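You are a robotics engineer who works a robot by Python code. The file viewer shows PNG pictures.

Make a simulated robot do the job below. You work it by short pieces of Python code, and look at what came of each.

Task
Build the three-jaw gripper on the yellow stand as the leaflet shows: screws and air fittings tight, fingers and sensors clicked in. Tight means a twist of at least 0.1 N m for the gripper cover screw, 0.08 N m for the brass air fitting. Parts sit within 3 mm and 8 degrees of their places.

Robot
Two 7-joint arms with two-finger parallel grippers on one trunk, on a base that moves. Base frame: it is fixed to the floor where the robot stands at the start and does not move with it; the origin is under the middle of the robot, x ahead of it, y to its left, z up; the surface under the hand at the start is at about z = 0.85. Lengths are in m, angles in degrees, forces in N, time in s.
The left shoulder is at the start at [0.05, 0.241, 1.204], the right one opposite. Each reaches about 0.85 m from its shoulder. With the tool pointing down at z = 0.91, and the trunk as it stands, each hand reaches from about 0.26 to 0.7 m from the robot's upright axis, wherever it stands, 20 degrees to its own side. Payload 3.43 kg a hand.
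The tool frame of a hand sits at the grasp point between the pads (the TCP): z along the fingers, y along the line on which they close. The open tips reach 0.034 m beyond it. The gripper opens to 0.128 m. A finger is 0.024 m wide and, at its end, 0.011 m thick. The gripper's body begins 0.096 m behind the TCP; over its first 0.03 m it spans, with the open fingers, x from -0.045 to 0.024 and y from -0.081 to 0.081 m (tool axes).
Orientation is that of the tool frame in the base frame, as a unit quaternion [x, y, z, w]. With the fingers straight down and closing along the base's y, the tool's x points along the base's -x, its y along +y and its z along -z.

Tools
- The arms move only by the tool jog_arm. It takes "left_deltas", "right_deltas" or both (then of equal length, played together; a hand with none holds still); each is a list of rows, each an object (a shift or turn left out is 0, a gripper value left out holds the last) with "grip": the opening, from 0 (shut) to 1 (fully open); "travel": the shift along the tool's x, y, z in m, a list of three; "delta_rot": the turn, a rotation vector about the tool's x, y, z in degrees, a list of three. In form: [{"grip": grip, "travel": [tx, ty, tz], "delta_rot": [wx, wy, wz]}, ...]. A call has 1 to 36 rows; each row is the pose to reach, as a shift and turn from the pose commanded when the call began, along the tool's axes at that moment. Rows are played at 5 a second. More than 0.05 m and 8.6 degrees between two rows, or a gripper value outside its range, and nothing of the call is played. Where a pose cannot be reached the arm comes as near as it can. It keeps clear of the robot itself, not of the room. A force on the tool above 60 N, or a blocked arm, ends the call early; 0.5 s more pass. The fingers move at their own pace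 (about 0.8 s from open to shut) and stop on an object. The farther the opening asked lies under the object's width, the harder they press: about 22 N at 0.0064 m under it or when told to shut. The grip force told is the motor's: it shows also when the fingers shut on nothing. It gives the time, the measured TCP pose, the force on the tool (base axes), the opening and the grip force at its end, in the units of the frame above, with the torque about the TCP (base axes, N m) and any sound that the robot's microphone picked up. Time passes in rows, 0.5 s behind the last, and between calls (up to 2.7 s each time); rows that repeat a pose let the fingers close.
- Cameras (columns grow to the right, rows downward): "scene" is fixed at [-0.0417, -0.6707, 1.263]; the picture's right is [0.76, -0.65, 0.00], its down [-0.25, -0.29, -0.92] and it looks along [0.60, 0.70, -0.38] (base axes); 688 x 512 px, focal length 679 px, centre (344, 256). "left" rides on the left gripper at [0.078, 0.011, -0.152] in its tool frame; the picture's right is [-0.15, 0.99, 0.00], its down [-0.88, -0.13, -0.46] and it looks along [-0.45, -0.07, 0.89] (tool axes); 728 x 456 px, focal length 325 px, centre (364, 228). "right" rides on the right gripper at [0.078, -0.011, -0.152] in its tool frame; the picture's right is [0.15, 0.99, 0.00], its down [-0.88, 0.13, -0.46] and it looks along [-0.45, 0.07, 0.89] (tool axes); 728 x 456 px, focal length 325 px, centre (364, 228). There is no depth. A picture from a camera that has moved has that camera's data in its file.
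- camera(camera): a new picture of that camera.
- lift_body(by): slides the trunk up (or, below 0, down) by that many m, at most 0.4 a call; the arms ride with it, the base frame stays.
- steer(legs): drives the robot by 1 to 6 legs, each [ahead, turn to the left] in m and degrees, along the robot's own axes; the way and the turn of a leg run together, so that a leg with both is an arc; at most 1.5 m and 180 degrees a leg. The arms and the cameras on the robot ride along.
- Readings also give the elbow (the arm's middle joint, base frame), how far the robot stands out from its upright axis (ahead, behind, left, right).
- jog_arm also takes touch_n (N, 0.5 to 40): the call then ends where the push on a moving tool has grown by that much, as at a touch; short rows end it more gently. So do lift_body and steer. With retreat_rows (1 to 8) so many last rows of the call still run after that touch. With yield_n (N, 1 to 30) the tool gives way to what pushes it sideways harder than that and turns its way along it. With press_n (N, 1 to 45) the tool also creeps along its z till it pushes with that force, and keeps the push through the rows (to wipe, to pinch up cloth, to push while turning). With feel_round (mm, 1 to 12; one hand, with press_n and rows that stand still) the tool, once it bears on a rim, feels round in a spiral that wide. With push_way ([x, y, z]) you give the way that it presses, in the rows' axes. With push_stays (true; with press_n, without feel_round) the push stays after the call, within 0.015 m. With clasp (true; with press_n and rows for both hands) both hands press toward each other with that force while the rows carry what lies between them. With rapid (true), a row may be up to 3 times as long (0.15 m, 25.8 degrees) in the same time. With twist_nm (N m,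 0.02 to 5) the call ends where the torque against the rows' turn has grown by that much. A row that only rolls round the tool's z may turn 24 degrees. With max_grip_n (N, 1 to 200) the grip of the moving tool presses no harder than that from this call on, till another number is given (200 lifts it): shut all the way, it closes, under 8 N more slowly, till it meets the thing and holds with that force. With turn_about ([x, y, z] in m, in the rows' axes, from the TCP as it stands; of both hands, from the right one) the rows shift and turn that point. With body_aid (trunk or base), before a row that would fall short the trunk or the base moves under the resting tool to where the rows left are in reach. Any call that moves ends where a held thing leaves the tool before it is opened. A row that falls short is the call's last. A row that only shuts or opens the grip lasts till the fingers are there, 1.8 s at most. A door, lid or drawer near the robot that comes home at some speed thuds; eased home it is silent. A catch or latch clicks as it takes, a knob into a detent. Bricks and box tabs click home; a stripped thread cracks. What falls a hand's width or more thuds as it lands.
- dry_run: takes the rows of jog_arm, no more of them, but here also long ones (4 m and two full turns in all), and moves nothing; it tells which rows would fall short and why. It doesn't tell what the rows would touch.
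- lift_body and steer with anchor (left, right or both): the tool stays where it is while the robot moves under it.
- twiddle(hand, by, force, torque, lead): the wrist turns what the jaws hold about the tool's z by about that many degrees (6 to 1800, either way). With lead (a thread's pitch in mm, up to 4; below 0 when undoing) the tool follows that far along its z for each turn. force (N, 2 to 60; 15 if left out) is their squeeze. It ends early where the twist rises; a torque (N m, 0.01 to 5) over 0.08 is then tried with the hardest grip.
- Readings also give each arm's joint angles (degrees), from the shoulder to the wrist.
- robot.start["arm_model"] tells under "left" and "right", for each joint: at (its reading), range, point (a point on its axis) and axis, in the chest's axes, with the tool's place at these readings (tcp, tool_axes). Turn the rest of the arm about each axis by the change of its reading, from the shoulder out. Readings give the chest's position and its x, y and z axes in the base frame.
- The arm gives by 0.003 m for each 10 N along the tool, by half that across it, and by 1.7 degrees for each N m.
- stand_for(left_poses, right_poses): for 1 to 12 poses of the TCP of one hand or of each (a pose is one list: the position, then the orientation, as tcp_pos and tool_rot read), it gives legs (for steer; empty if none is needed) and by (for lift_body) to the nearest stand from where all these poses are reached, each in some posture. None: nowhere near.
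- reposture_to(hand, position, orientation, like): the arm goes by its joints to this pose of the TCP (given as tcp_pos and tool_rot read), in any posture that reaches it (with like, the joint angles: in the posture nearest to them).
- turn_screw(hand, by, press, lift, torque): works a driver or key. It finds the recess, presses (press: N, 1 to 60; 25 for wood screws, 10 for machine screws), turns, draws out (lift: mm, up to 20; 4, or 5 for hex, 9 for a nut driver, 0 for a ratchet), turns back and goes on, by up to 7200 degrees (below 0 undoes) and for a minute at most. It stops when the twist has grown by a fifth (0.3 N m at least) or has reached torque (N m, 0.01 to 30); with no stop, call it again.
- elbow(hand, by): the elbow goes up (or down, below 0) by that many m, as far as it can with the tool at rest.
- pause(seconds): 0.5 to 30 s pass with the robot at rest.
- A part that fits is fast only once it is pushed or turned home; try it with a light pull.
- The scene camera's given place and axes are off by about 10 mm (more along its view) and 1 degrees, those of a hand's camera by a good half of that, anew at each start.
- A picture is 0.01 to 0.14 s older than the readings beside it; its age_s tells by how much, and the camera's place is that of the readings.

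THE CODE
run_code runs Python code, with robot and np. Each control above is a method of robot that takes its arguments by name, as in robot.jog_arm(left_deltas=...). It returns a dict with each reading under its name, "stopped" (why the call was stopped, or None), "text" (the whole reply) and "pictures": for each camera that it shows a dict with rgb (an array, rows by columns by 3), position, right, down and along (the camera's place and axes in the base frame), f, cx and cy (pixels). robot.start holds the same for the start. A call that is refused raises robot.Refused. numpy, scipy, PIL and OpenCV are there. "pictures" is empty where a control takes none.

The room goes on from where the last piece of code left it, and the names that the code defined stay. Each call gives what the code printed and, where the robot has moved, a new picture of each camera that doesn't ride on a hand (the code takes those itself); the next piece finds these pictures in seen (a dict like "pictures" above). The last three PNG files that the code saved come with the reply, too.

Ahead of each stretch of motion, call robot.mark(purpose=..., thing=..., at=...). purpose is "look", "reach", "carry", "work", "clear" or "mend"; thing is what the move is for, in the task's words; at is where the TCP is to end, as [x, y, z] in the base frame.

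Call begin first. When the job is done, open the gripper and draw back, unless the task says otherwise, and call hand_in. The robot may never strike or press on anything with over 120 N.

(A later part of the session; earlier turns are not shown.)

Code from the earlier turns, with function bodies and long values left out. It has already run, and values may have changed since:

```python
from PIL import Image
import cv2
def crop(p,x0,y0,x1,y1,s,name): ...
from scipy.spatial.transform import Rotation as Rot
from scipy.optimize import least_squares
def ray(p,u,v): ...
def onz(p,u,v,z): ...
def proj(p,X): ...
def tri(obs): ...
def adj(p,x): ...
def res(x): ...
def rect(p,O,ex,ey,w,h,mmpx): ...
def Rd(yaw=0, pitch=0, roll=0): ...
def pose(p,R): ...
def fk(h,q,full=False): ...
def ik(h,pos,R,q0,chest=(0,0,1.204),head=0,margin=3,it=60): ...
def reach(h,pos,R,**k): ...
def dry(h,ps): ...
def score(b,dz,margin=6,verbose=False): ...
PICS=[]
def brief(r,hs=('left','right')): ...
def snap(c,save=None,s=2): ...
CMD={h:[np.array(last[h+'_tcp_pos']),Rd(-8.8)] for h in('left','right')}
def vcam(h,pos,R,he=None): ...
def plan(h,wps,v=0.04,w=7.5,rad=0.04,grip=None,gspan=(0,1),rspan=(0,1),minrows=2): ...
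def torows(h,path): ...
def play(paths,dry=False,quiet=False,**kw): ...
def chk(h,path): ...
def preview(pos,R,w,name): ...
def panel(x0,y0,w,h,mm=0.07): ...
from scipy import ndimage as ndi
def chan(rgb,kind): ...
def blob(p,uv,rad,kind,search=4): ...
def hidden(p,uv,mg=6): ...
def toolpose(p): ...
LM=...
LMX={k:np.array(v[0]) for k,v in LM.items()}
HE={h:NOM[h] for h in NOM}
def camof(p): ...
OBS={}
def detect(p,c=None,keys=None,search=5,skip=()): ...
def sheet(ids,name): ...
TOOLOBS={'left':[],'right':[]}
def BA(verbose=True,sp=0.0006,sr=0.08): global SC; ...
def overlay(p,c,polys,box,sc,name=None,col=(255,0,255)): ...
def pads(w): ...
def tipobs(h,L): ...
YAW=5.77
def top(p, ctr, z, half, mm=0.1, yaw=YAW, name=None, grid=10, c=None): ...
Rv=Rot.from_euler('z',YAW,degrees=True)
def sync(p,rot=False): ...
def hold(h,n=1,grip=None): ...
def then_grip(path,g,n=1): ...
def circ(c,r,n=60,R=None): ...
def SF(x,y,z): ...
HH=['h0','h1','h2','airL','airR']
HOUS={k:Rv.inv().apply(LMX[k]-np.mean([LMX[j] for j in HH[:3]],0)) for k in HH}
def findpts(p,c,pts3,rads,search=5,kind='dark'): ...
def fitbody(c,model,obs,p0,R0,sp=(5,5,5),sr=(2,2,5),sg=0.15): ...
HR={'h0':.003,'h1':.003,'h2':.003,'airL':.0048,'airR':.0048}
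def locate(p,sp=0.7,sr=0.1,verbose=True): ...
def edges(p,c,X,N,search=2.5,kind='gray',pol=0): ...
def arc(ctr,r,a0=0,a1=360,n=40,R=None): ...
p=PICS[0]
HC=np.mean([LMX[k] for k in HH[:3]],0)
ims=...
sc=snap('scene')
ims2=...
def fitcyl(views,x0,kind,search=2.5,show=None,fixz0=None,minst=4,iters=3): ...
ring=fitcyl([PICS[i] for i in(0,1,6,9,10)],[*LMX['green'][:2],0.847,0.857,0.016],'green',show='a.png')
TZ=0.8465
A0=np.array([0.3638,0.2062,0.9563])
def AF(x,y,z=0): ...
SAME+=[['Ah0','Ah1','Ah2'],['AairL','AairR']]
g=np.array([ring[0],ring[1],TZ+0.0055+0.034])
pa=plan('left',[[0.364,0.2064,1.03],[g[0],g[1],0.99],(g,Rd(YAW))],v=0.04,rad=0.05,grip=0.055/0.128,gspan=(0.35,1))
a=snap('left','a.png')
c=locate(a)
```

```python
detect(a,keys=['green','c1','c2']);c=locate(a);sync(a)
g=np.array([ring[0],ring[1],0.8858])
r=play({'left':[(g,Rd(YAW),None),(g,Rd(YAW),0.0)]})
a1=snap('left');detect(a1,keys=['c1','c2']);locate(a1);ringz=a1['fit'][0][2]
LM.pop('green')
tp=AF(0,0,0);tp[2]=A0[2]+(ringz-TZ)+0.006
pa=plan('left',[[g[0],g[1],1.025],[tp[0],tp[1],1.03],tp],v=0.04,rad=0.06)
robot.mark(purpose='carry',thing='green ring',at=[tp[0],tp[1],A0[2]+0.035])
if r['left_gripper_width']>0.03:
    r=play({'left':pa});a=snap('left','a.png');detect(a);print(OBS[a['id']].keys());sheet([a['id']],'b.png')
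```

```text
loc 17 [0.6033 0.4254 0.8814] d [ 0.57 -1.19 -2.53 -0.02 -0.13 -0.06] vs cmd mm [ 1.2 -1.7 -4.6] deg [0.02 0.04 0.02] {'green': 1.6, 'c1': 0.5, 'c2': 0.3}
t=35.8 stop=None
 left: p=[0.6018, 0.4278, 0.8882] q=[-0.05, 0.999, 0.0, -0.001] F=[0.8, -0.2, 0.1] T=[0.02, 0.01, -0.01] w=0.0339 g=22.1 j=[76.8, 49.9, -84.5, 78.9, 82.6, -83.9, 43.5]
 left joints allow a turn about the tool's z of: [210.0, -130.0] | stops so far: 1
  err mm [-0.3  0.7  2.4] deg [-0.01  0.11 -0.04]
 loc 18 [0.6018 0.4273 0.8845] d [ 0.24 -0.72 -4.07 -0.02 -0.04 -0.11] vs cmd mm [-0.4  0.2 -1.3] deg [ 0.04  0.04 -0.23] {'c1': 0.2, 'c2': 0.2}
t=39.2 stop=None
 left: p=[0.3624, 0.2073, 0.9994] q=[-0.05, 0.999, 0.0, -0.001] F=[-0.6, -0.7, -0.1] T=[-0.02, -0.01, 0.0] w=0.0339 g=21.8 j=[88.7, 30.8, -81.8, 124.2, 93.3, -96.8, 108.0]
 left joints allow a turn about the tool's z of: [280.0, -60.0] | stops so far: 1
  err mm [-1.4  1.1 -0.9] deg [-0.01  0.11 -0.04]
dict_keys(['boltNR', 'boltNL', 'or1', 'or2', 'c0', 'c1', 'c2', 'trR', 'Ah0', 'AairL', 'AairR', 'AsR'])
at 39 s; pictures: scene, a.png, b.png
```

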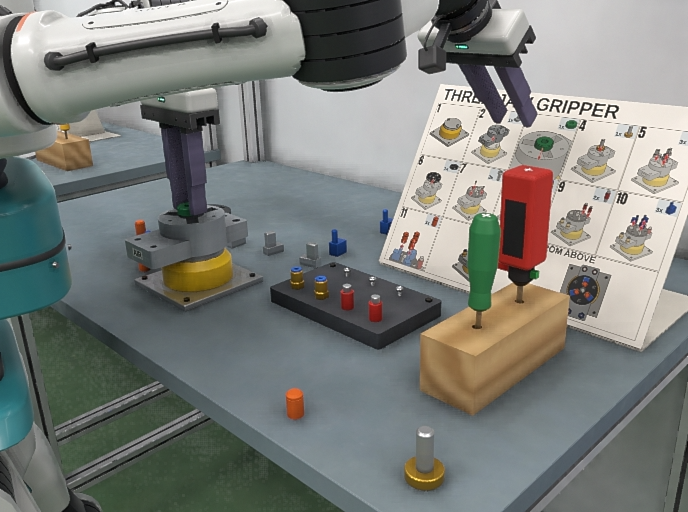

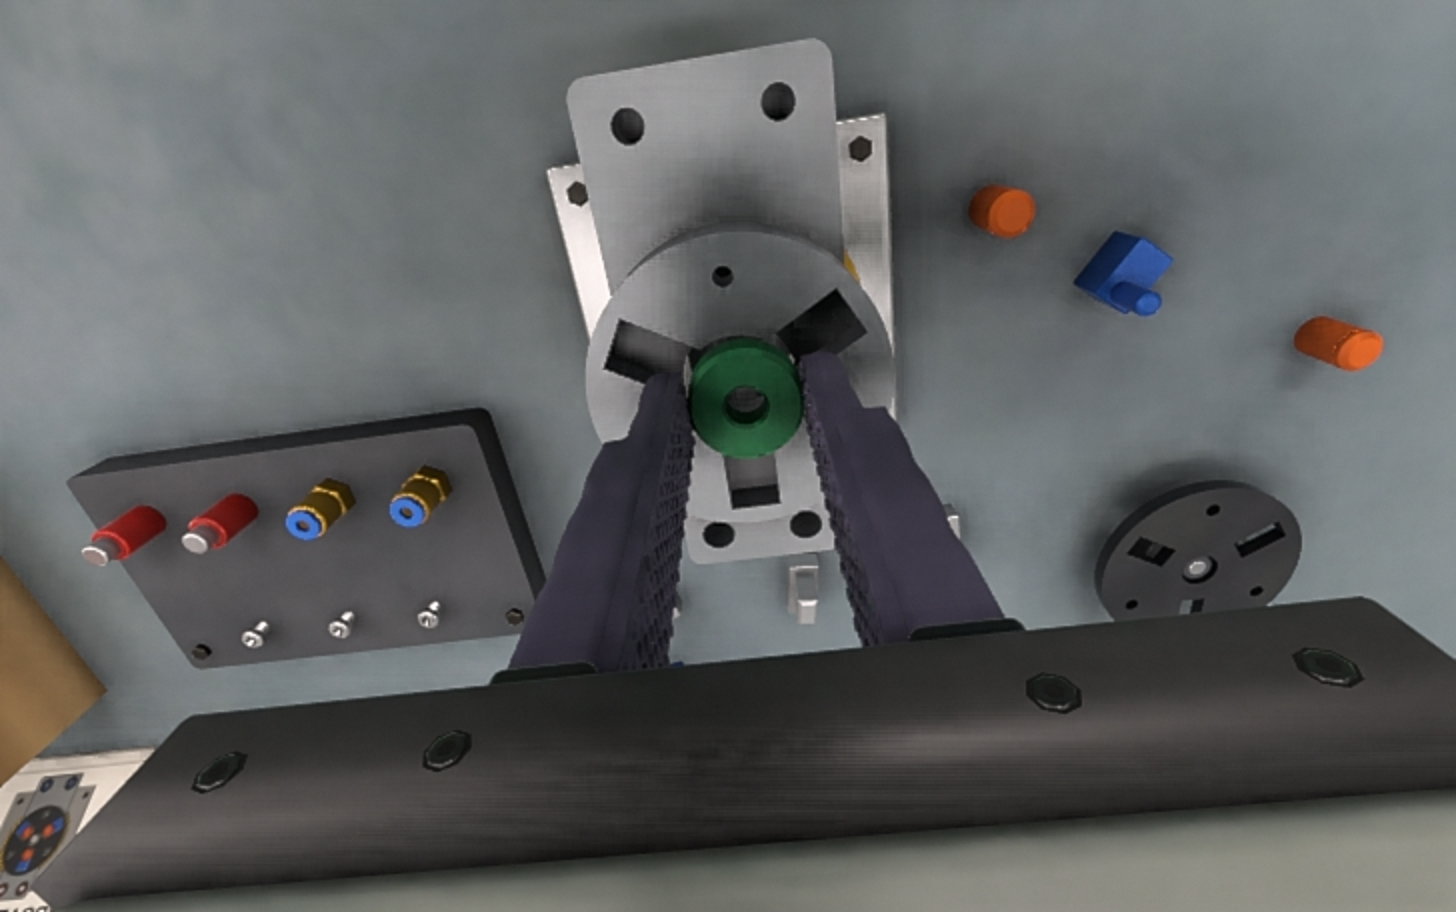

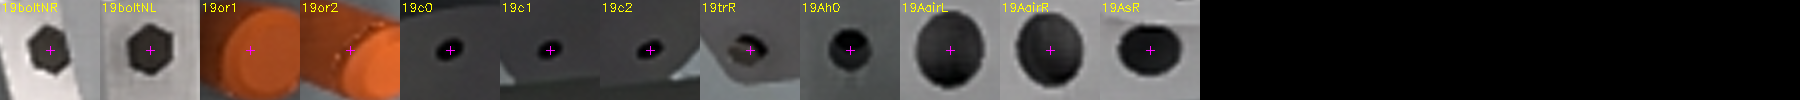

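```python
OBS[17]={'green':OBS[17]['green']};OBS[18]={}
for i in(17,18):PICS[i].pop('fit')
for i in(13,15):OBS.pop(i,None)
SAME=[g for g in SAME if g[0]!='AsL']
o=findpts(a,camof(a),{'AsL':LMX['AsL']},{'AsL':.0062});OBS[a['id']].update(o)
RIG={'A':{**{'A'+k:v for k,v in HOUS.items()},'AsL':np.array([.066,.017,-.022]),'AsR':np.array([.066,-.017,-.022])}}
keep={k:OBS[a['id']].pop(k) for k in list(OBS[a['id']]) if k[0]=='A'}
SAME=[g for g in SAME if g[0][0]!='A']
s,sd=BA();c=camof(a)
hp,hR=fitbody(c,RIG['A'],keep,A0,Rv,sp=(2,2,.5),sr=(.05,.05,1));print(hp,np.degrees((hR*Rv.inv()).as_rotvec()))
ST=np.mean([LMX[k] for k in('boltNR','boltNL','boltFR','boltFL')],0);print(ST)
a1=PICS[18];z1=toolpose(a1)[0][2];dz=a['fit'][0][2]-z1;print(toolpose(a1)[0],a['fit'][0])
x1=fitcyl([a1],ring,'green',fixz0=ring[2])
x2=fitcyl([a],[*a['fit'][0][:2],ring[2]+dz,ring[3]+dz,ring[4]],'green',show='b.png',fixz0=ring[2]+dz,minst=2)
print('ring - bore mm',(x2[:2]-hp[:2])*1000,'in hand at grasp',(x1[:2]-toolpose(a1)[0][:2])*1000,'now',(x2[:2]-a['fit'][0][:2])*1000)
Image.fromarray(np.hstack([overlay(q,c,[],(325,150,425,250),7) for q in(a1,a)])).save('a.png')
```

```text
cost 28.1 n 237
scene [ -4.59   6.85 -10.93   0.94  -1.85   0.98] +- [1.49 1.59 1.31 0.09 0.08 0.09]
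left [-5.38 -4.71  5.76  0.24 -0.22 -0.35] +- [0.31 0.28 0.3  0.09 0.07 0.05]
right [-0.99 -1.43 -2.9   0.21  0.24 -0.36] +- [0.36 0.35 0.32 0.09 0.08 0.06]
0 scene 13 rms 0.18 [] 
1 left 11 rms 0.1 [] [-0.08  0.31  0.15  0.08  0.02  0.04]
2 right 18 rms 0.08 [] [ 0.21  0.01  0.33  0.01 -0.02 -0.04]
3 left 2 rms 0.18 [] [ 0.06  0.24 -0.04  0.02 -0.    0.  ]
4 right 2 rms 0.2 [] [ 0.16 -0.11  0.13 -0.01 -0.03 -0.01]
6 left 14 rms 0.1 [] [-0.41 -0.03 -0.11 -0.02  0.05  0.05]
7 right 16 rms 0.1 [] [-0.32  0.35 -0.23  0.01  0.03 -0.01]
9 left 6 rms 0.08 [] [-0.28 -0.24 -0.09 -0.04  0.01  0.01]
10 left 6 rms 0.06 [] [ 0.48 -0.01 -0.42  0.05  0.   -0.02]
12 left 5 rms 0.14 [] [-0.02 -0.31  0.29 -0.1  -0.05 -0.07]
17 left 1 rms 0.06 [] [ 0.21 -0.38  0.08 -0.   -0.    0.  ]
19 left 8 rms 0.08 [] [ 0.01  0.18 -0.08  0.04 -0.04  0.03]
  fit ['Ah0', 'AairL', 'AairR', 'AsR', 'AsL'] rms px 0.02
[0.3641 0.2061 0.9563] [-0.0006 -0.0062  0.0169]
[0.3638 0.2058 0.8579]
[0.6015 0.428  0.8886] [0.3628 0.208  0.9999]
cyl [0.6023 0.4278 0.8479 0.857  0.0173] rms 0.23 37
cyl [0.3625 0.2078 0.9592 0.9718 0.0165] rms 0.39 36
ring - bore mm [-1.6357  1.6781] in hand at grasp [ 0.7438 -0.1574] now [-0.3925 -0.1658]
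at 39 s; pictures: b.png, a.png
```

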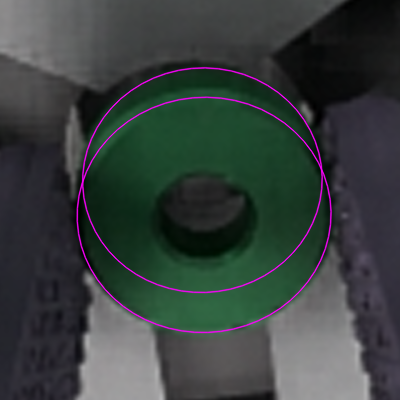

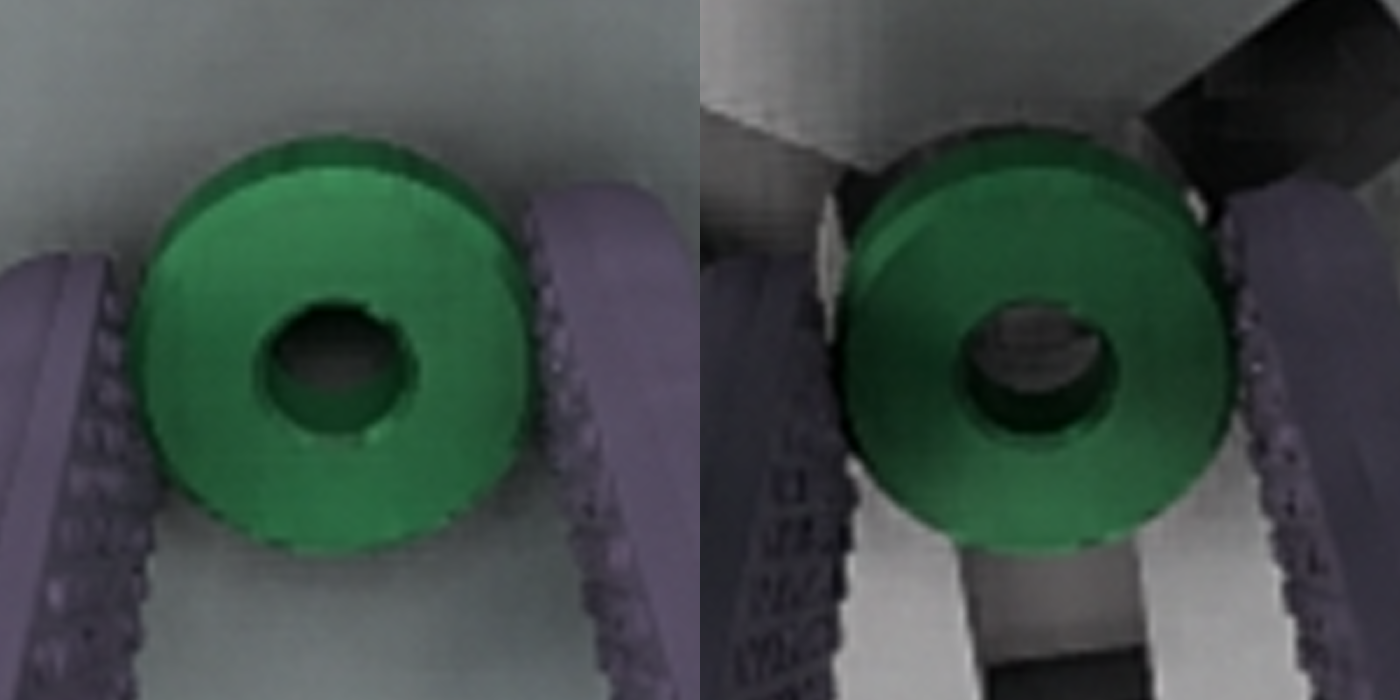

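```python
A0=np.array([0.3640,0.2061,0.9563])
for k,v in RIG['A'].items():LMX[k]=A0+Rv.apply(v)
OBS[a['id']].update(keep)
sync(a);p1=CMD['left'][0]+[0.0005,-0.0017,0];Rn=CMD['left'][1]
pa=[(p1,Rn,None)]+[(np.r_[p1[:2],z],Rn,None) for z in(0.998,0.996,0.994,0.9925,0.9913)]
r=play({'left':pa},touch_n=4)
a=snap('left');detect(a);c=locate(a);overlay(a,c,[circ(A0,0.0182)],(290,110,460,290),6,'a.png');
```

```text
t=40.8 stop=None
 left: p=[0.3635, 0.2066, 0.9935] q=[-0.05, 0.999, 0.0, -0.001] F=[0.4, -0.8, 3.2] T=[0.02, 0.03, -0.03] w=0.0339 g=22.1 j=[88.0, 30.7, -82.4, 124.0, 92.3, -96.4, 107.8]
 left joints allow a turn about the tool's z of: [280.0, -60.0] | stops so far: 1
  err mm [0.2 0.3 2.2] deg [-0.01  0.11 -0.04]
 loc 20 [0.3638 0.207  0.9935] d [ 0.27 -0.48 -0.56  0.04 -0.06 -0.02] vs cmd mm [0.5 0.8 2.2] deg [ 0.06 -0.   -0.07] {'boltNR': 0.1, 'boltNL': 0.0, 'or1': 0.3, 'or2': 0.2, 'c0': 0.1, 'trR': 0.0, 'Ah0': 0.1, 'AairL': 0.1, 'AairR': 0.1, 'AsR': 0.1}
at 41 s; pictures: scene, a.png
```

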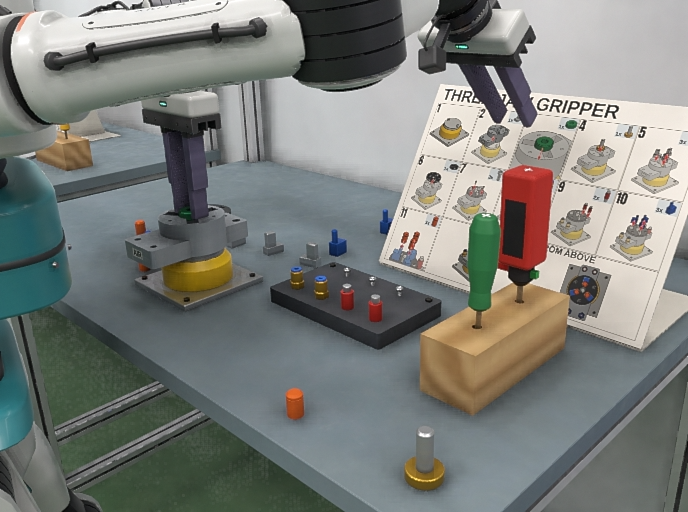

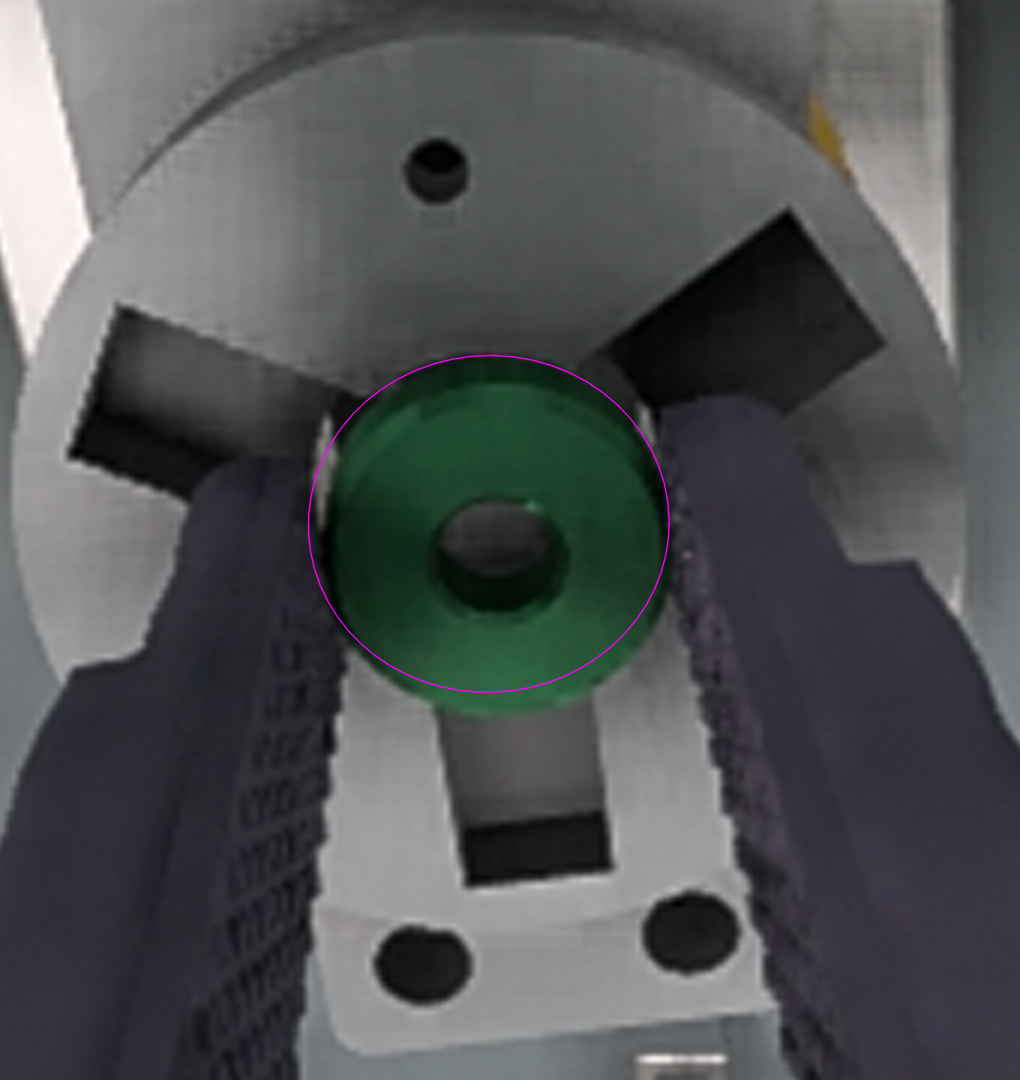

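```python
ims=[]
for i in(17,18,8):
    p=PICS[i];h=p['cam'];c=vcam(h,np.zeros(3),Rot.identity(),HE);w=p['w'];row=[]
    for sg in(-1,1):
        uv=proj(c,[0,sg*w/2,.034]);b=(int(uv[0])-15,int(uv[1])-25,int(uv[0])+15,int(uv[1])+25);print(i,w,b)
        q=dict(p);q['rgb']=np.uint8(255*(p['rgb']/255.)**0.6)
        row.append(overlay(q,c,[np.array([xx,sg*w/2,.034]) for xx in(.0116,-.0116)],b,10))
    ims.append(np.hstack(row))
Image.fromarray(np.hstack(ims)).save('a.png')
```

```text
17 0.0547 (313, 181, 343, 231)
17 0.0547 (403, 169, 433, 219)
18 0.0339 (330, 178, 360, 228)
18 0.0339 (386, 171, 416, 221)
8 0.0349 (321, 173, 351, 223)
8 0.0349 (376, 181, 406, 231)
at 41 s; pictures: a.png
```

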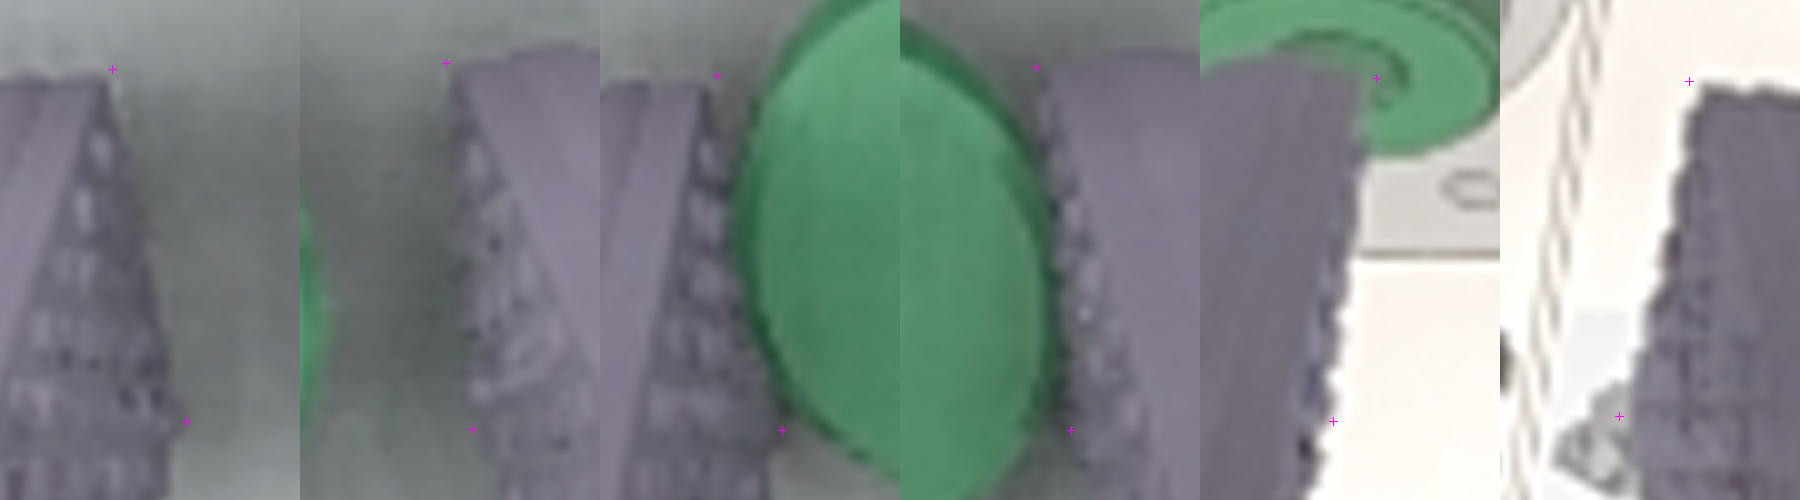

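```python
for h in TOOLOBS: TOOLOBS[h]=[(np.array([np.sign(X[0])*0.0118,np.sign(X[1])*0.065,.034]),uv,sg) for X,uv,sg in TOOLOBS[h]]
for h,w,L in(('left',.0547,[(313+104/10,181+77/10),(403+(455-300)/10,169+70/10)]),('left',.0339,[(330+(705-600)/10,178+85/10),(386+(1048-900)/10,171+72/10)]),('right',.0349,[(321+(1364-1200)/10,173+78/10),(376+(1703-1500)/10,181+88/10)])):
    for sg,uv in zip((-1,1),L):TOOLOBS[h].append((np.array([.0118,sg*(w/2+.001),.034]),np.array(uv),.4))
def BA2(verbose=True,fitA=True):
    # bundle adjustment without the assembly's marks, then the rigid assembly is fitted to them
    global A0,RA,ST
    keep={i:{k:OBS[i].pop(k) for k in list(OBS[i]) if k[0]=='A'} for i in OBS}
    s,sd=BA(verbose)
    ST=np.mean([LMX[k] for k in('boltNR','boltNL','boltFR','boltFL')],0)
    use=[i for i in keep if keep[i] and len(OBS[i])>=2]
    def f(x):
        R=Rot.from_euler('z',x[3],degrees=True)*Rv
        return np.concatenate([(proj(camof(PICS[i]),A0+x[:3]/1000+R.apply(np.array([RIG['A'][k] for k in keep[i]])))-np.array(list(keep[i].values()))).ravel() for i in use])
    s=least_squares(f,np.zeros(4),loss='soft_l1',f_scale=.3);A0=A0+s.x[:3]/1000;RA=Rot.from_euler('z',s.x[3],degrees=True)*Rv
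    for k,v in RIG['A'].items():LMX[k]=A0+RA.apply(v)
    for i in keep:OBS[i].update(keep[i])
    print('A0',A0,'yaw',YAW+s.x[3],'rms',np.sqrt(np.mean(s.fun**2)).round(2),'ST',ST)
def AF(x,y,z=0): return A0+RA.apply([x/1000,y/1000,z/1000])
BA2()
for h in TOOLOBS:print([np.round(proj(vcam(h,np.zeros(3),Rot.identity(),HE),X)-uv,1) for X,uv,_ in TOOLOBS[h]])
print(a['fit'][0],LMX['green'],LMX['or1'],LMX['piston'])
```

```text
cost 34.4 n 261
scene [ -5.87   3.83 -12.1    0.93  -1.85   0.92] +- [1.48 1.57 1.29 0.09 0.08 0.09]
left [-3.89 -4.52  3.03  0.18 -0.23 -0.37] +- [0.29 0.25 0.29 0.08 0.07 0.05]
right [ 0.32 -1.69 -5.71  0.19  0.25 -0.38] +- [0.35 0.33 0.31 0.09 0.08 0.06]
0 scene 13 rms 0.19 [] 
1 left 11 rms 0.1 [] [-0.13  0.3   0.13  0.07  0.04  0.05]
2 right 18 rms 0.1 [] [ 0.28  0.24  0.21  0.02 -0.01 -0.03]
3 left 2 rms 0.19 [] [-0.27  0.1  -0.    0.01  0.02  0.  ]
4 right 2 rms 0.24 [] [ 0.07 -0.26  0.09 -0.02 -0.02 -0.03]
6 left 14 rms 0.1 [] [-0.5  -0.23 -0.16 -0.03  0.07  0.05]
7 right 16 rms 0.1 [] [-0.36  0.43 -0.2   0.01  0.04 -0.01]
9 left 6 rms 0.07 [] [-0.36 -0.11 -0.03 -0.03  0.01  0.01]
10 left 6 rms 0.06 [] [ 0.51  0.11 -0.23  0.05  0.01 -0.02]
12 left 5 rms 0.12 [] [ 0.05 -0.17  0.41 -0.11 -0.05 -0.06]
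17 left 1 rms 0.07 [] [ 0.27 -0.36  0.1  -0.   -0.    0.  ]
19 left 8 rms 0.06 [] [ 0.06  0.29  0.05  0.03 -0.03  0.04]
20 left 6 rms 0.08 [] [ 0.42 -0.33 -0.39  0.03 -0.03 -0.01]
A0 [0.3628 0.2062 0.9592] yaw 5.801506335804242 rms 0.06 ST [0.3626 0.2059 0.861 ]
[array([ 0.1, -0. ]), array([0.1, 0.3]), array([0. , 0.5]), array([-0. ,  0.3]), array([-0.1, -0.4]), array([ 0.1, -0.5]), array([ 0. , -0.5]), array([ 0. , -0.3])]
[array([0.2, 0.2]), array([-0.2,  0.4]), array([ 0.2, -0.4]), array([-0.2,  0.1]), array([ 0.1, -0. ]), array([-0.2, -0.5])]
[0.3639 0.2072 0.9937] [0.6006 0.4273 0.855 ] [0.3243 0.3165 0.8645] [ 0.3067 -0.329   0.9006]
at 41 s; pictures: none, as the robot has not moved
```

```python
TZ=0.8495
def Rz(a):return Rot.from_euler('z',a,degrees=True)
def boxedges(b,step=0.002):
    # b=(x0,x1,y0,y1,z0,z1); gives unit-cube coordinates and the edge direction
    U=[];T=[]
    for ax in range(3):
        n=max(2,int((b[2*ax+1]-b[2*ax])/step));ts=np.linspace(.15,.85,n)
        o=[k for k in range(3) if k!=ax]
        for i in(0,1):
            for j in(0,1):
                u=np.zeros((n,3));u[:,ax]=ts;u[:,o[0]]=i;u[:,o[1]]=j;U.append(u);T.append(np.tile(np.eye(3)[ax],(n,1)))
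    return np.vstack(U),np.vstack(T)
def bpts(b,U):b=np.array(b);return b[0::2]+U*(b[1::2]-b[0::2])
def visible(Xl,cl,boxes,eps=2e-4):
    d=cl-Xl;vis=np.ones(len(Xl),bool)
    for b in boxes:
        b=np.array(b);lo=b[0::2]+eps;hi=b[1::2]-eps
        with np.errstate(all='ignore'):t0=(lo-Xl)/d;t1=(hi-Xl)/d
        tn=np.minimum(t0,t1).max(1);tf=np.maximum(t0,t1).min(1);vis&=~((tf>tn)&(tf>0))
    return vis
def boxlines(boxes,pos,R,c,occ=()):
    out=[];cl=R.inv().apply(c['position']-pos)
    for b in boxes:
        for ax in range(3):
            o=[k for k in range(3) if k!=ax]
            for i in(0,1):
                for j in(0,1):
                    u=np.zeros((12,3));u[:,ax]=np.linspace(0,1,12);u[:,o[0]]=i;u[:,o[1]]=j;X=bpts(b,u);v=visible(X,cl,list(boxes)+list(occ))
                    if v.sum()>3:out.append(pos+R.apply(X[v]))
    return out
def showobj(views,lines,ctr,size,px=300,gam=0.8):
    ims=[]
    for p in views:
        c=camof(p);uv=proj(c,ctr);hw=max(8,int(size*c['f']/((ctr-c['position'])@c['along'])))
        q=dict(rgb=np.uint8(255*(p['rgb']/255.)**gam))
        im=cv2.resize(overlay(q,c,lines(c),(uv[0]-hw,uv[1]-hw,uv[0]+hw,uv[1]+hw),px/2/hw),(px,px));cv2.putText(im,str(p['id']),(2,14),0,.5,(255,255,0));ims.append(im)
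    return np.hstack(ims)
def jawboxes(d): # origin under the post's middle; +x points outward (short end)
    return [(-d[0],d[1],-d[2],d[2],0,d[3]),(-d[4],d[4],-d[5],d[5],d[3],d[6])]
JD=np.array([0.019,0.009,0.0075,0.012,0.007,0.0045,0.034])
for nm,obs in {'L':[(0,473,449),(1,717,536),(2,1056,460),(7,955,382)],'M':[(0,539,466),(1,622,568),(7,856,405)],'R':[(0,624,488),(1,509,600),(2,848,472),(7,738,427)]}.items():
    print(nm,tri([(camof(PICS[i]),u/2,v/2) for i,u,v in obs]))
JP={'L':[0.497,0.3125,5],'M':[0.5155,0.2375,185],'R':[0.5335,0.144,-80]}
JV={'L':[0,1,2,7,12,13],'M':[0,1,7,19,20,20],'R':[0,1,2,7,7,7]}
def showjaws(name):
    Image.fromarray(np.vstack([showobj([PICS[i] for i in JV[k]],lambda c:boxlines(jawboxes(JD),np.r_[v[:2],TZ],Rz(v[2]),c),np.r_[v[:2],TZ+.017],.028) for k,v in JP.items()])).save(name)
showjaws('a.png')
```

```text
L (array([0.4953, 0.3123, 0.8857]), [array([0.3, 0.4]), array([-0.7, -0.3]), array([0.9, 0.2]), array([0.1, 0.2])])
M (array([0.5142, 0.2377, 0.8857]), [array([ 0.2, -0.1]), array([-0.1, -0.3]), array([0.2, 0.1])])
R (array([0.5324, 0.1446, 0.8865]), [array([-0.4,  0.2]), array([0.1, 0. ]), array([-0.1,  0.4]), array([-0.3, -0.1])])
at 41 s; pictures: a.png
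```

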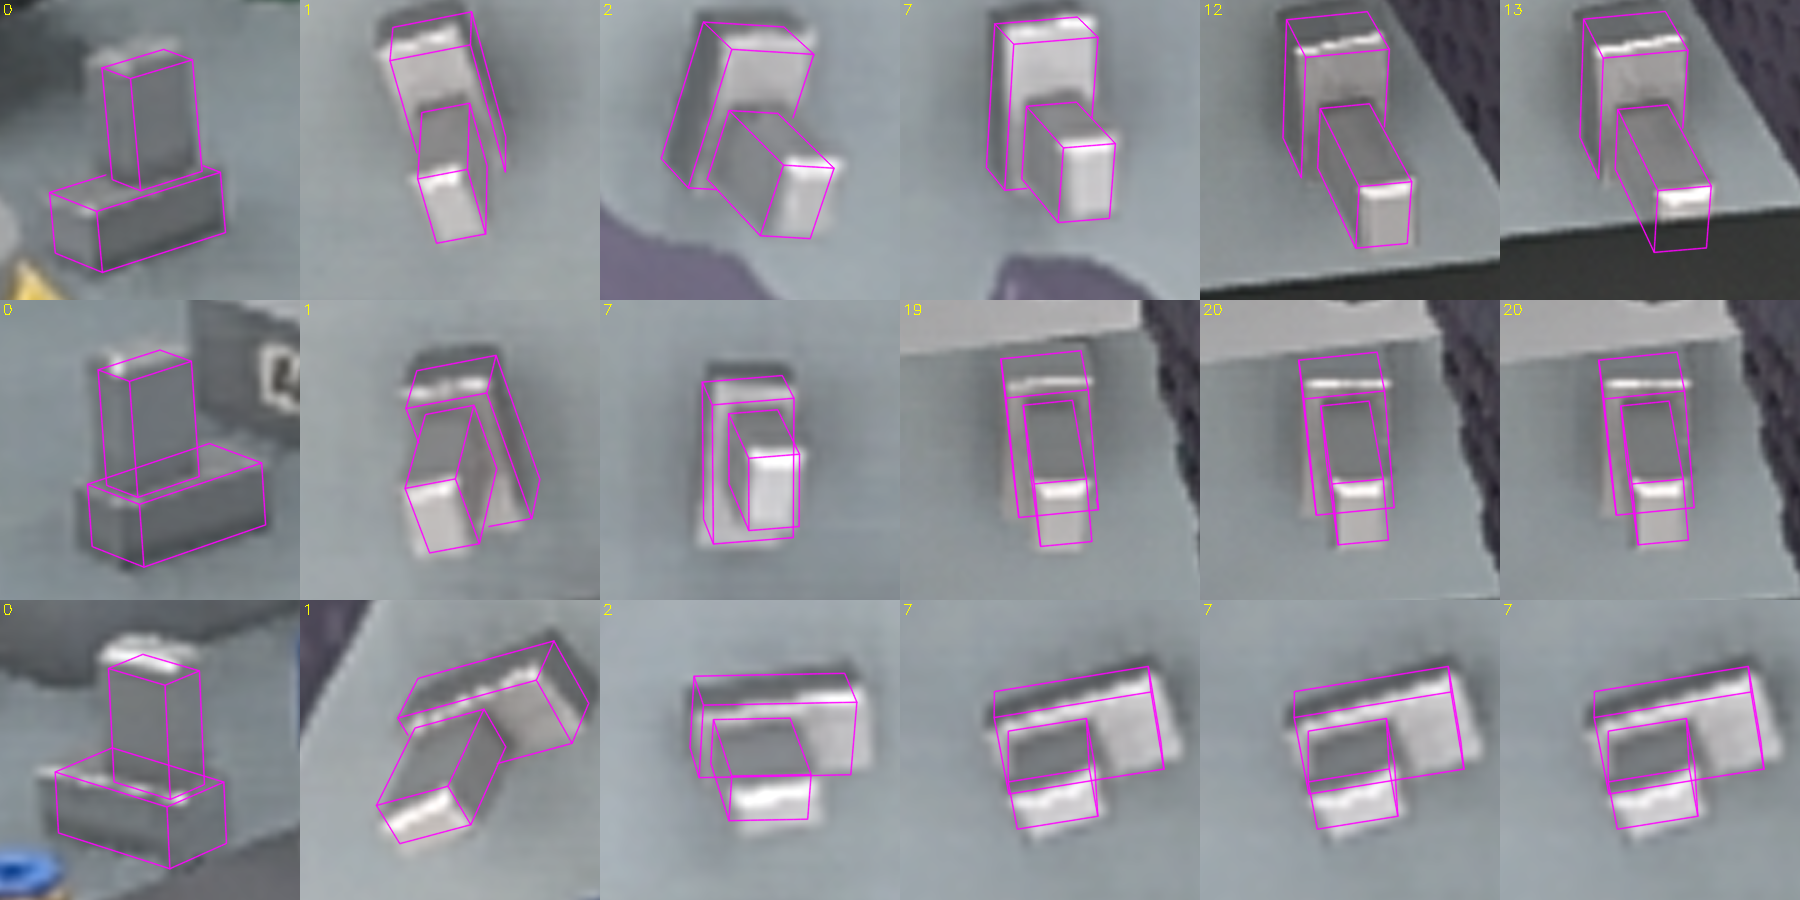

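```python
CMD['left'][0]=np.array([0.3637,0.2068,0.9922])
robot.mark(purpose='clear',thing='green ring',at=[0.47,0.41,1.04])
p1=CMD['left'][0]+[0,0,0.002]
r=play({'left':[(p1,CMD['left'][1],None),(p1,CMD['left'][1],0.046/0.128)]})
a=snap('left');detect(a);c=locate(a);overlay(a,c,[circ(A0,0.0182)],(290,110,460,290),6,'a.png')
pa=plan('left',[p1+[0,0,0.05],[0.47,0.41,1.05]],v=0.04,rad=0.04,grip=0.03/0.128,gspan=(0.3,1))
r=play({'left':pa});a=snap('left','b.png');detect(a);c=locate(a)
pv=[PICS[i] for i in(0,2,3,4)]
def gold(rgb):
    f=rgb.astype('f4');return (f[...,0]+f[...,1]-2*f[...,2])/(f.sum(2)+30)*300
_ch=chan
def chan(rgb,kind):
    if kind=='gold':return gold(rgb)
    if kind=='red':
        f=rgb.astype('f4');return (2*f[...,0]-f[...,1]-f[...,2])/(f.sum(2)+30)*200
    return _ch(rgb,kind)
pis=fitcyl(pv,[*LMX['piston'][:2],TZ,TZ+0.01,0.0173],'gold',show='c.png')
```

```text
t=41.7 stop=None
 left: p=[0.3635, 0.2066, 0.9935] q=[-0.05, 0.999, 0.0, -0.001] F=[0.5, 0.6, 0.0] T=[-0.02, -0.03, 0.0] w=0.0459 g=0.1 j=[88.1, 30.7, -82.4, 124.0, 92.3, -96.4, 107.8]
 left joints allow a turn about the tool's z of: [280.0, -60.0] | stops so far: 1
  err mm [-0.2 -0.2 -0.7] deg [-0.01  0.11 -0.04]
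 loc 21 [0.364  0.2072 0.9937] d [ 0.43 -0.29 -0.37  0.04 -0.03 -0.01] vs cmd mm [ 0.3  0.4 -0.5] deg [ 0.05  0.03 -0.06] {'boltNR': 0.1, 'boltNL': 0.1, 'or1': 0.2, 'or2': 0.2, 'c0': 0.1, 'trR': 0.1, 'Ah0': 0.1, 'AairL': 0.1, 'AairR': 0.1, 'AsL': 0.0, 'AsR': 0.1}
t=44.0 stop=None
 left: p=[0.4702, 0.409, 1.0481] q=[-0.05, 0.999, -0.001, -0.001] F=[0.4, 0.1, -0.2] T=[0.02, -0.05, 0.0] w=0.03 g=0.1 j=[89.5, 64.2, -74.6, 114.0, 96.0, -103.7, 65.0]
 left joints allow a turn about the tool's z of: [230.0, -100.0] | stops so far: 1
  err mm [ 0.2 -1.  -1.9] deg [-0.12  0.11 -0.04]
 loc 22 [0.4696 0.4101 1.0465] d [-0.16  0.8  -1.13 -0.36  0.   -0.01] vs cmd mm [-0.4  0.1 -3.5] deg [-0.43  0.08 -0.08] {'boltFL': 0.7, 'or2': 0.2, 'c0': 0.4, 'c1': 0.6, 'c2': 0.3, 'trL': 0.8, 'Ah2': 0.2, 'AsL': 0.0, 'AsR': 0.3}
cyl [ 0.3068 -0.3299  0.8523  0.8601  0.0183] rms 0.65 168
at 44 s; pictures: scene, a.png, b.png, c.png
```

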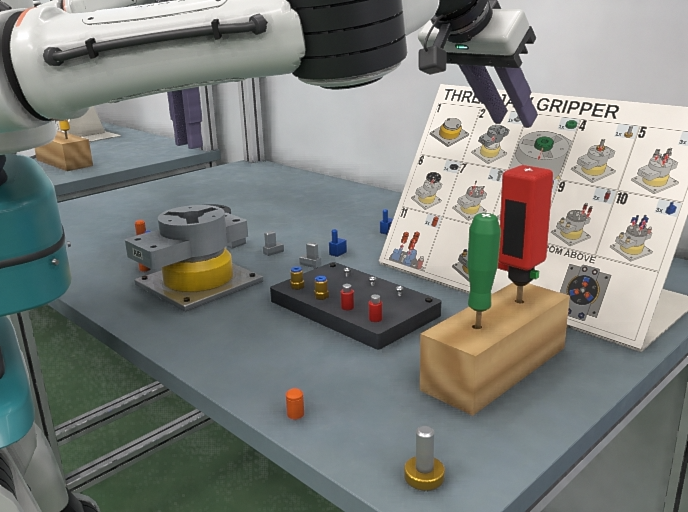

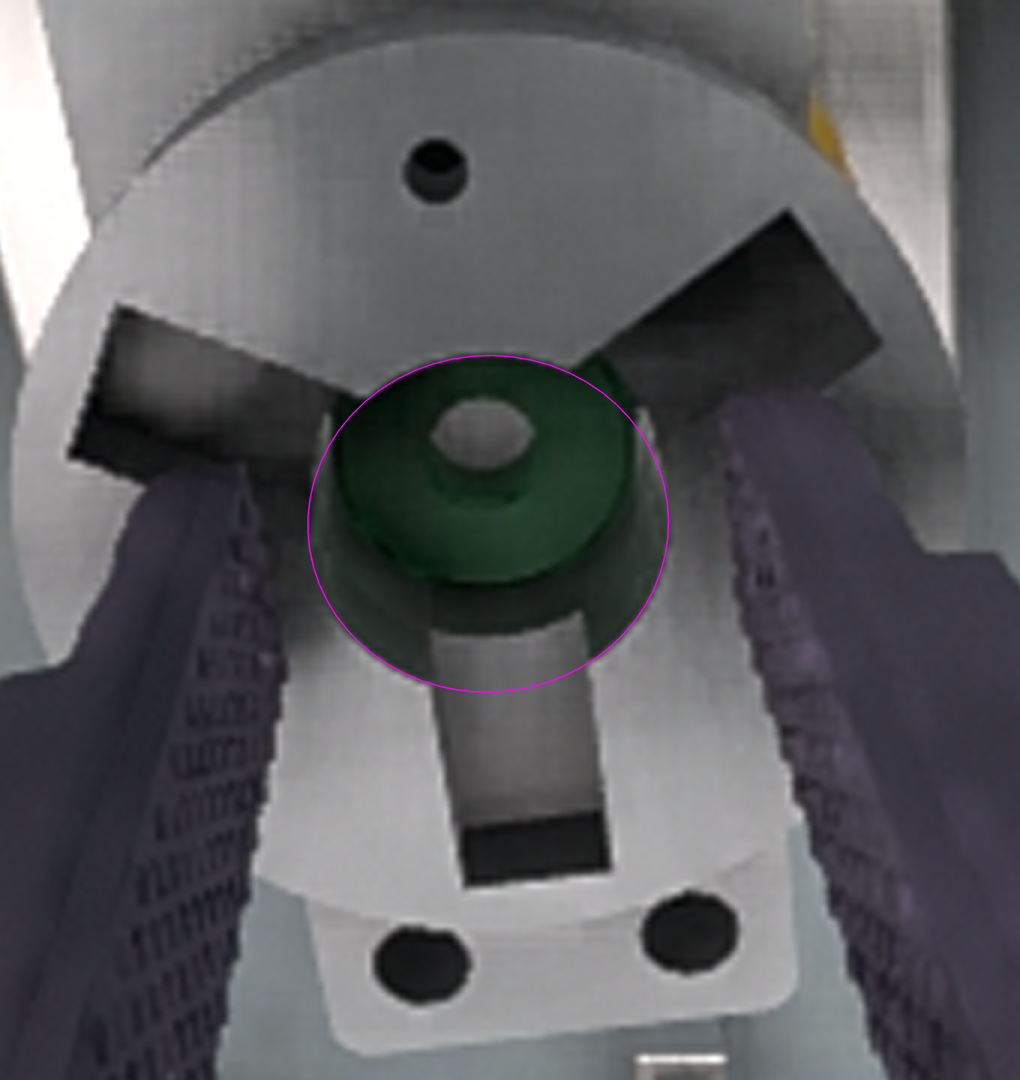

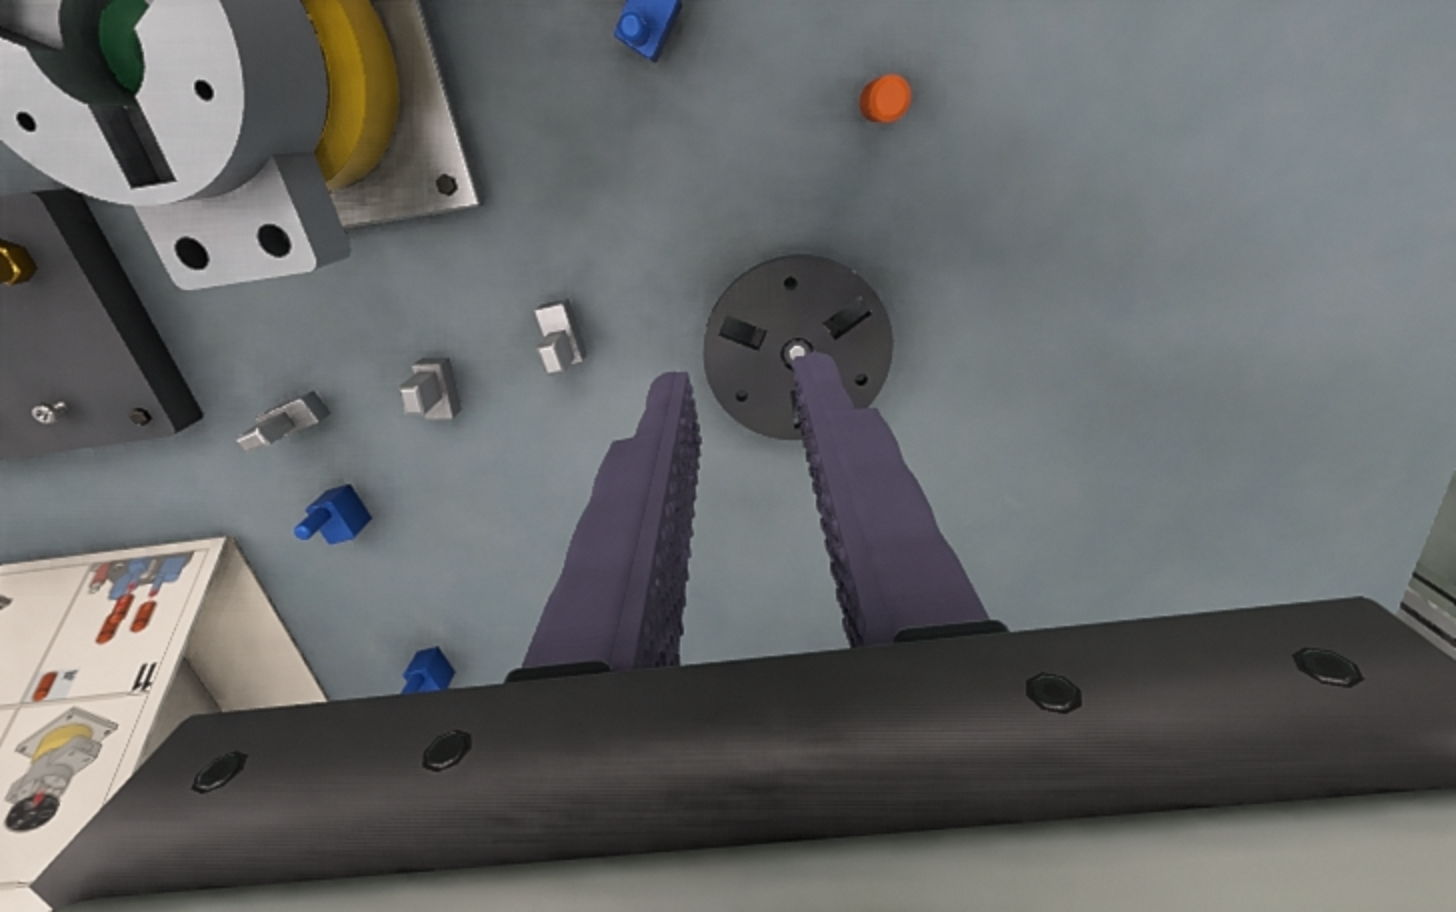

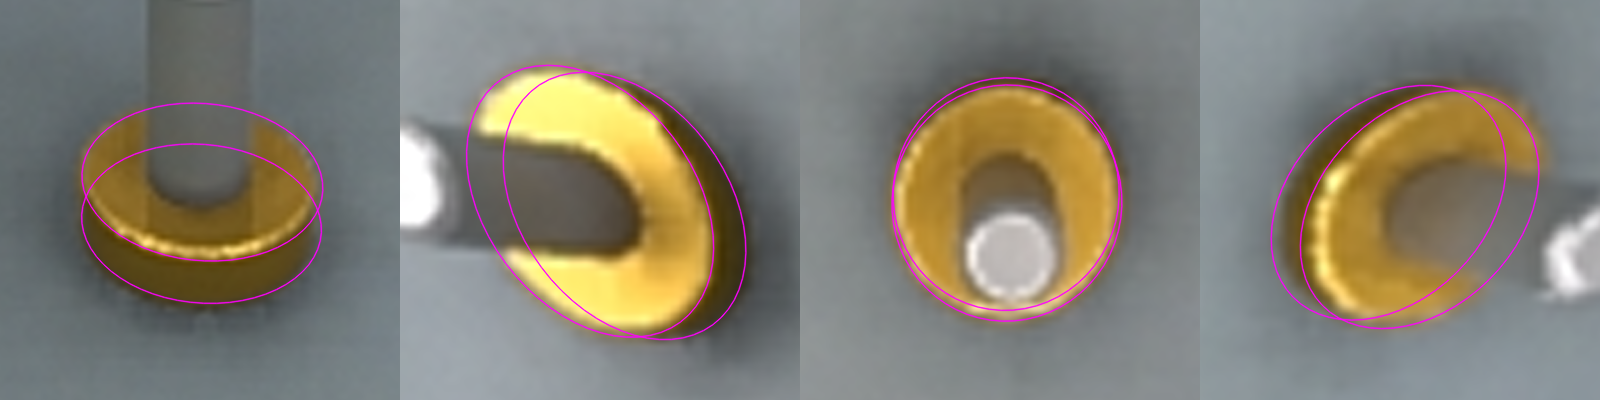

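```python
BA2()
c=camof(PICS[21]);o,d=ray(c,290+483/6,110+452/6);t=((A0-o)[:2]@d[:2])/(d[:2]@d[:2]);print('ring top',o+t*d)
overlay(PICS[21],c,[circ(AF(0,0,-24),0.017),circ(AF(0,0,-24),0.006)]+[np.array([AF(x,y,z) for x,y in((16.3,8.2),(42,8.2),(42,-8.2),(16.3,-8.2))]) for z in(0,-12.5)],(320,140,430,270),8,'b.png')
tp=np.array([*LMX['piston'][:2],0.901+0.034+0.03])
pa=plan('right',[[0.36,-0.12,1.11],[tp[0],tp[1],1.05],(tp,Rd(YAW))],v=0.04,rad=0.08,rspan=(0,0.7))
chk('right',pa);r=play({'right':pa},dry=True)
if 'short' not in r['text']:
    robot.mark(purpose='reach',thing='piston',at=[tp[0],tp[1],0.921])
    r=play({'right':pa});b=snap('right','a.png');print(toolpose(b)[0])
```

```text
cost 52.1 n 285
scene [ -5.19   3.8  -12.37   0.92  -1.88   1.03] +- [1.46 1.55 1.27 0.09 0.08 0.09]
left [-3.93 -4.56  3.04  0.2  -0.22 -0.36] +- [0.29 0.24 0.29 0.08 0.06 0.05]
right [ 0.28 -1.68 -5.74  0.2   0.25 -0.36] +- [0.35 0.33 0.31 0.09 0.08 0.06]
0 scene 13 rms 0.19 [] 
1 left 11 rms 0.12 [] [-0.11  0.16  0.29  0.1   0.03  0.05]
2 right 18 rms 0.12 [] [ 0.27  0.35  0.31  0.03 -0.01 -0.03]
3 left 2 rms 0.2 [] [-0.31  0.06  0.01  0.    0.02  0.  ]
4 right 2 rms 0.23 [] [ 0.01 -0.28  0.05 -0.02 -0.01 -0.03]
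6 left 14 rms 0.1 [] [-0.48 -0.39  0.17 -0.    0.08  0.06]
7 right 16 rms 0.12 [] [-0.35  0.47 -0.21  0.02  0.04 -0.02]
9 left 6 rms 0.07 [] [-0.37 -0.1  -0.03 -0.03  0.01  0.01]
10 left 6 rms 0.06 [] [ 0.48  0.14 -0.2   0.05  0.01 -0.02]
12 left 5 rms 0.1 [] [ 0.03 -0.05  0.45 -0.1  -0.04 -0.06]
17 left 1 rms 0.07 [] [ 0.29 -0.35  0.11 -0.   -0.    0.  ]
19 left 8 rms 0.1 [] [ 0.05  0.32  0.13  0.06 -0.03  0.03]
20 left 6 rms 0.06 [] [ 0.42 -0.25 -0.33  0.04 -0.02 -0.02]
21 left 6 rms 0.08 [] [ 0.43 -0.21 -0.34  0.05 -0.02 -0.02]
22 left 6 rms 0.26 [] [-0.33  0.15 -0.41 -0.15 -0.01  0.03]
A0 [0.3628 0.2063 0.9595] yaw 5.762845715902248 rms 0.12 ST [0.3625 0.2059 0.8613]
ring top [0.3628 0.2061 0.9356]
ik worst mm 0.0 min [  96.   37.  -96.   80.   73. -105.    8.] max [109.  90. -84. 123. 104. -62.  46.] end [ 96.  90. -96. 112.  90. -90.   8.]
19 rows: every row is in reach
t=48.2 stop=None
 right: p=[0.3041, -0.3298, 0.9676] q=[-0.051, 0.999, 0.0, -0.001] F=[-0.5, 0.0, 0.9] T=[0.04, 0.0, 0.0] w=0.0349 g=0.0 j=[90.1, 90.6, -90.0, 113.2, 90.1, -90.2, 8.1]
 right joints allow a turn about the tool's z of: [160.0, -180.0] | stops so far: 1
  err mm [-2.6 -0.7  2.6] deg [-0.01  0.11  0.07]
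[ 0.3047 -0.3296  0.9679]
at 48 s; pictures: scene, b.png, a.png
```

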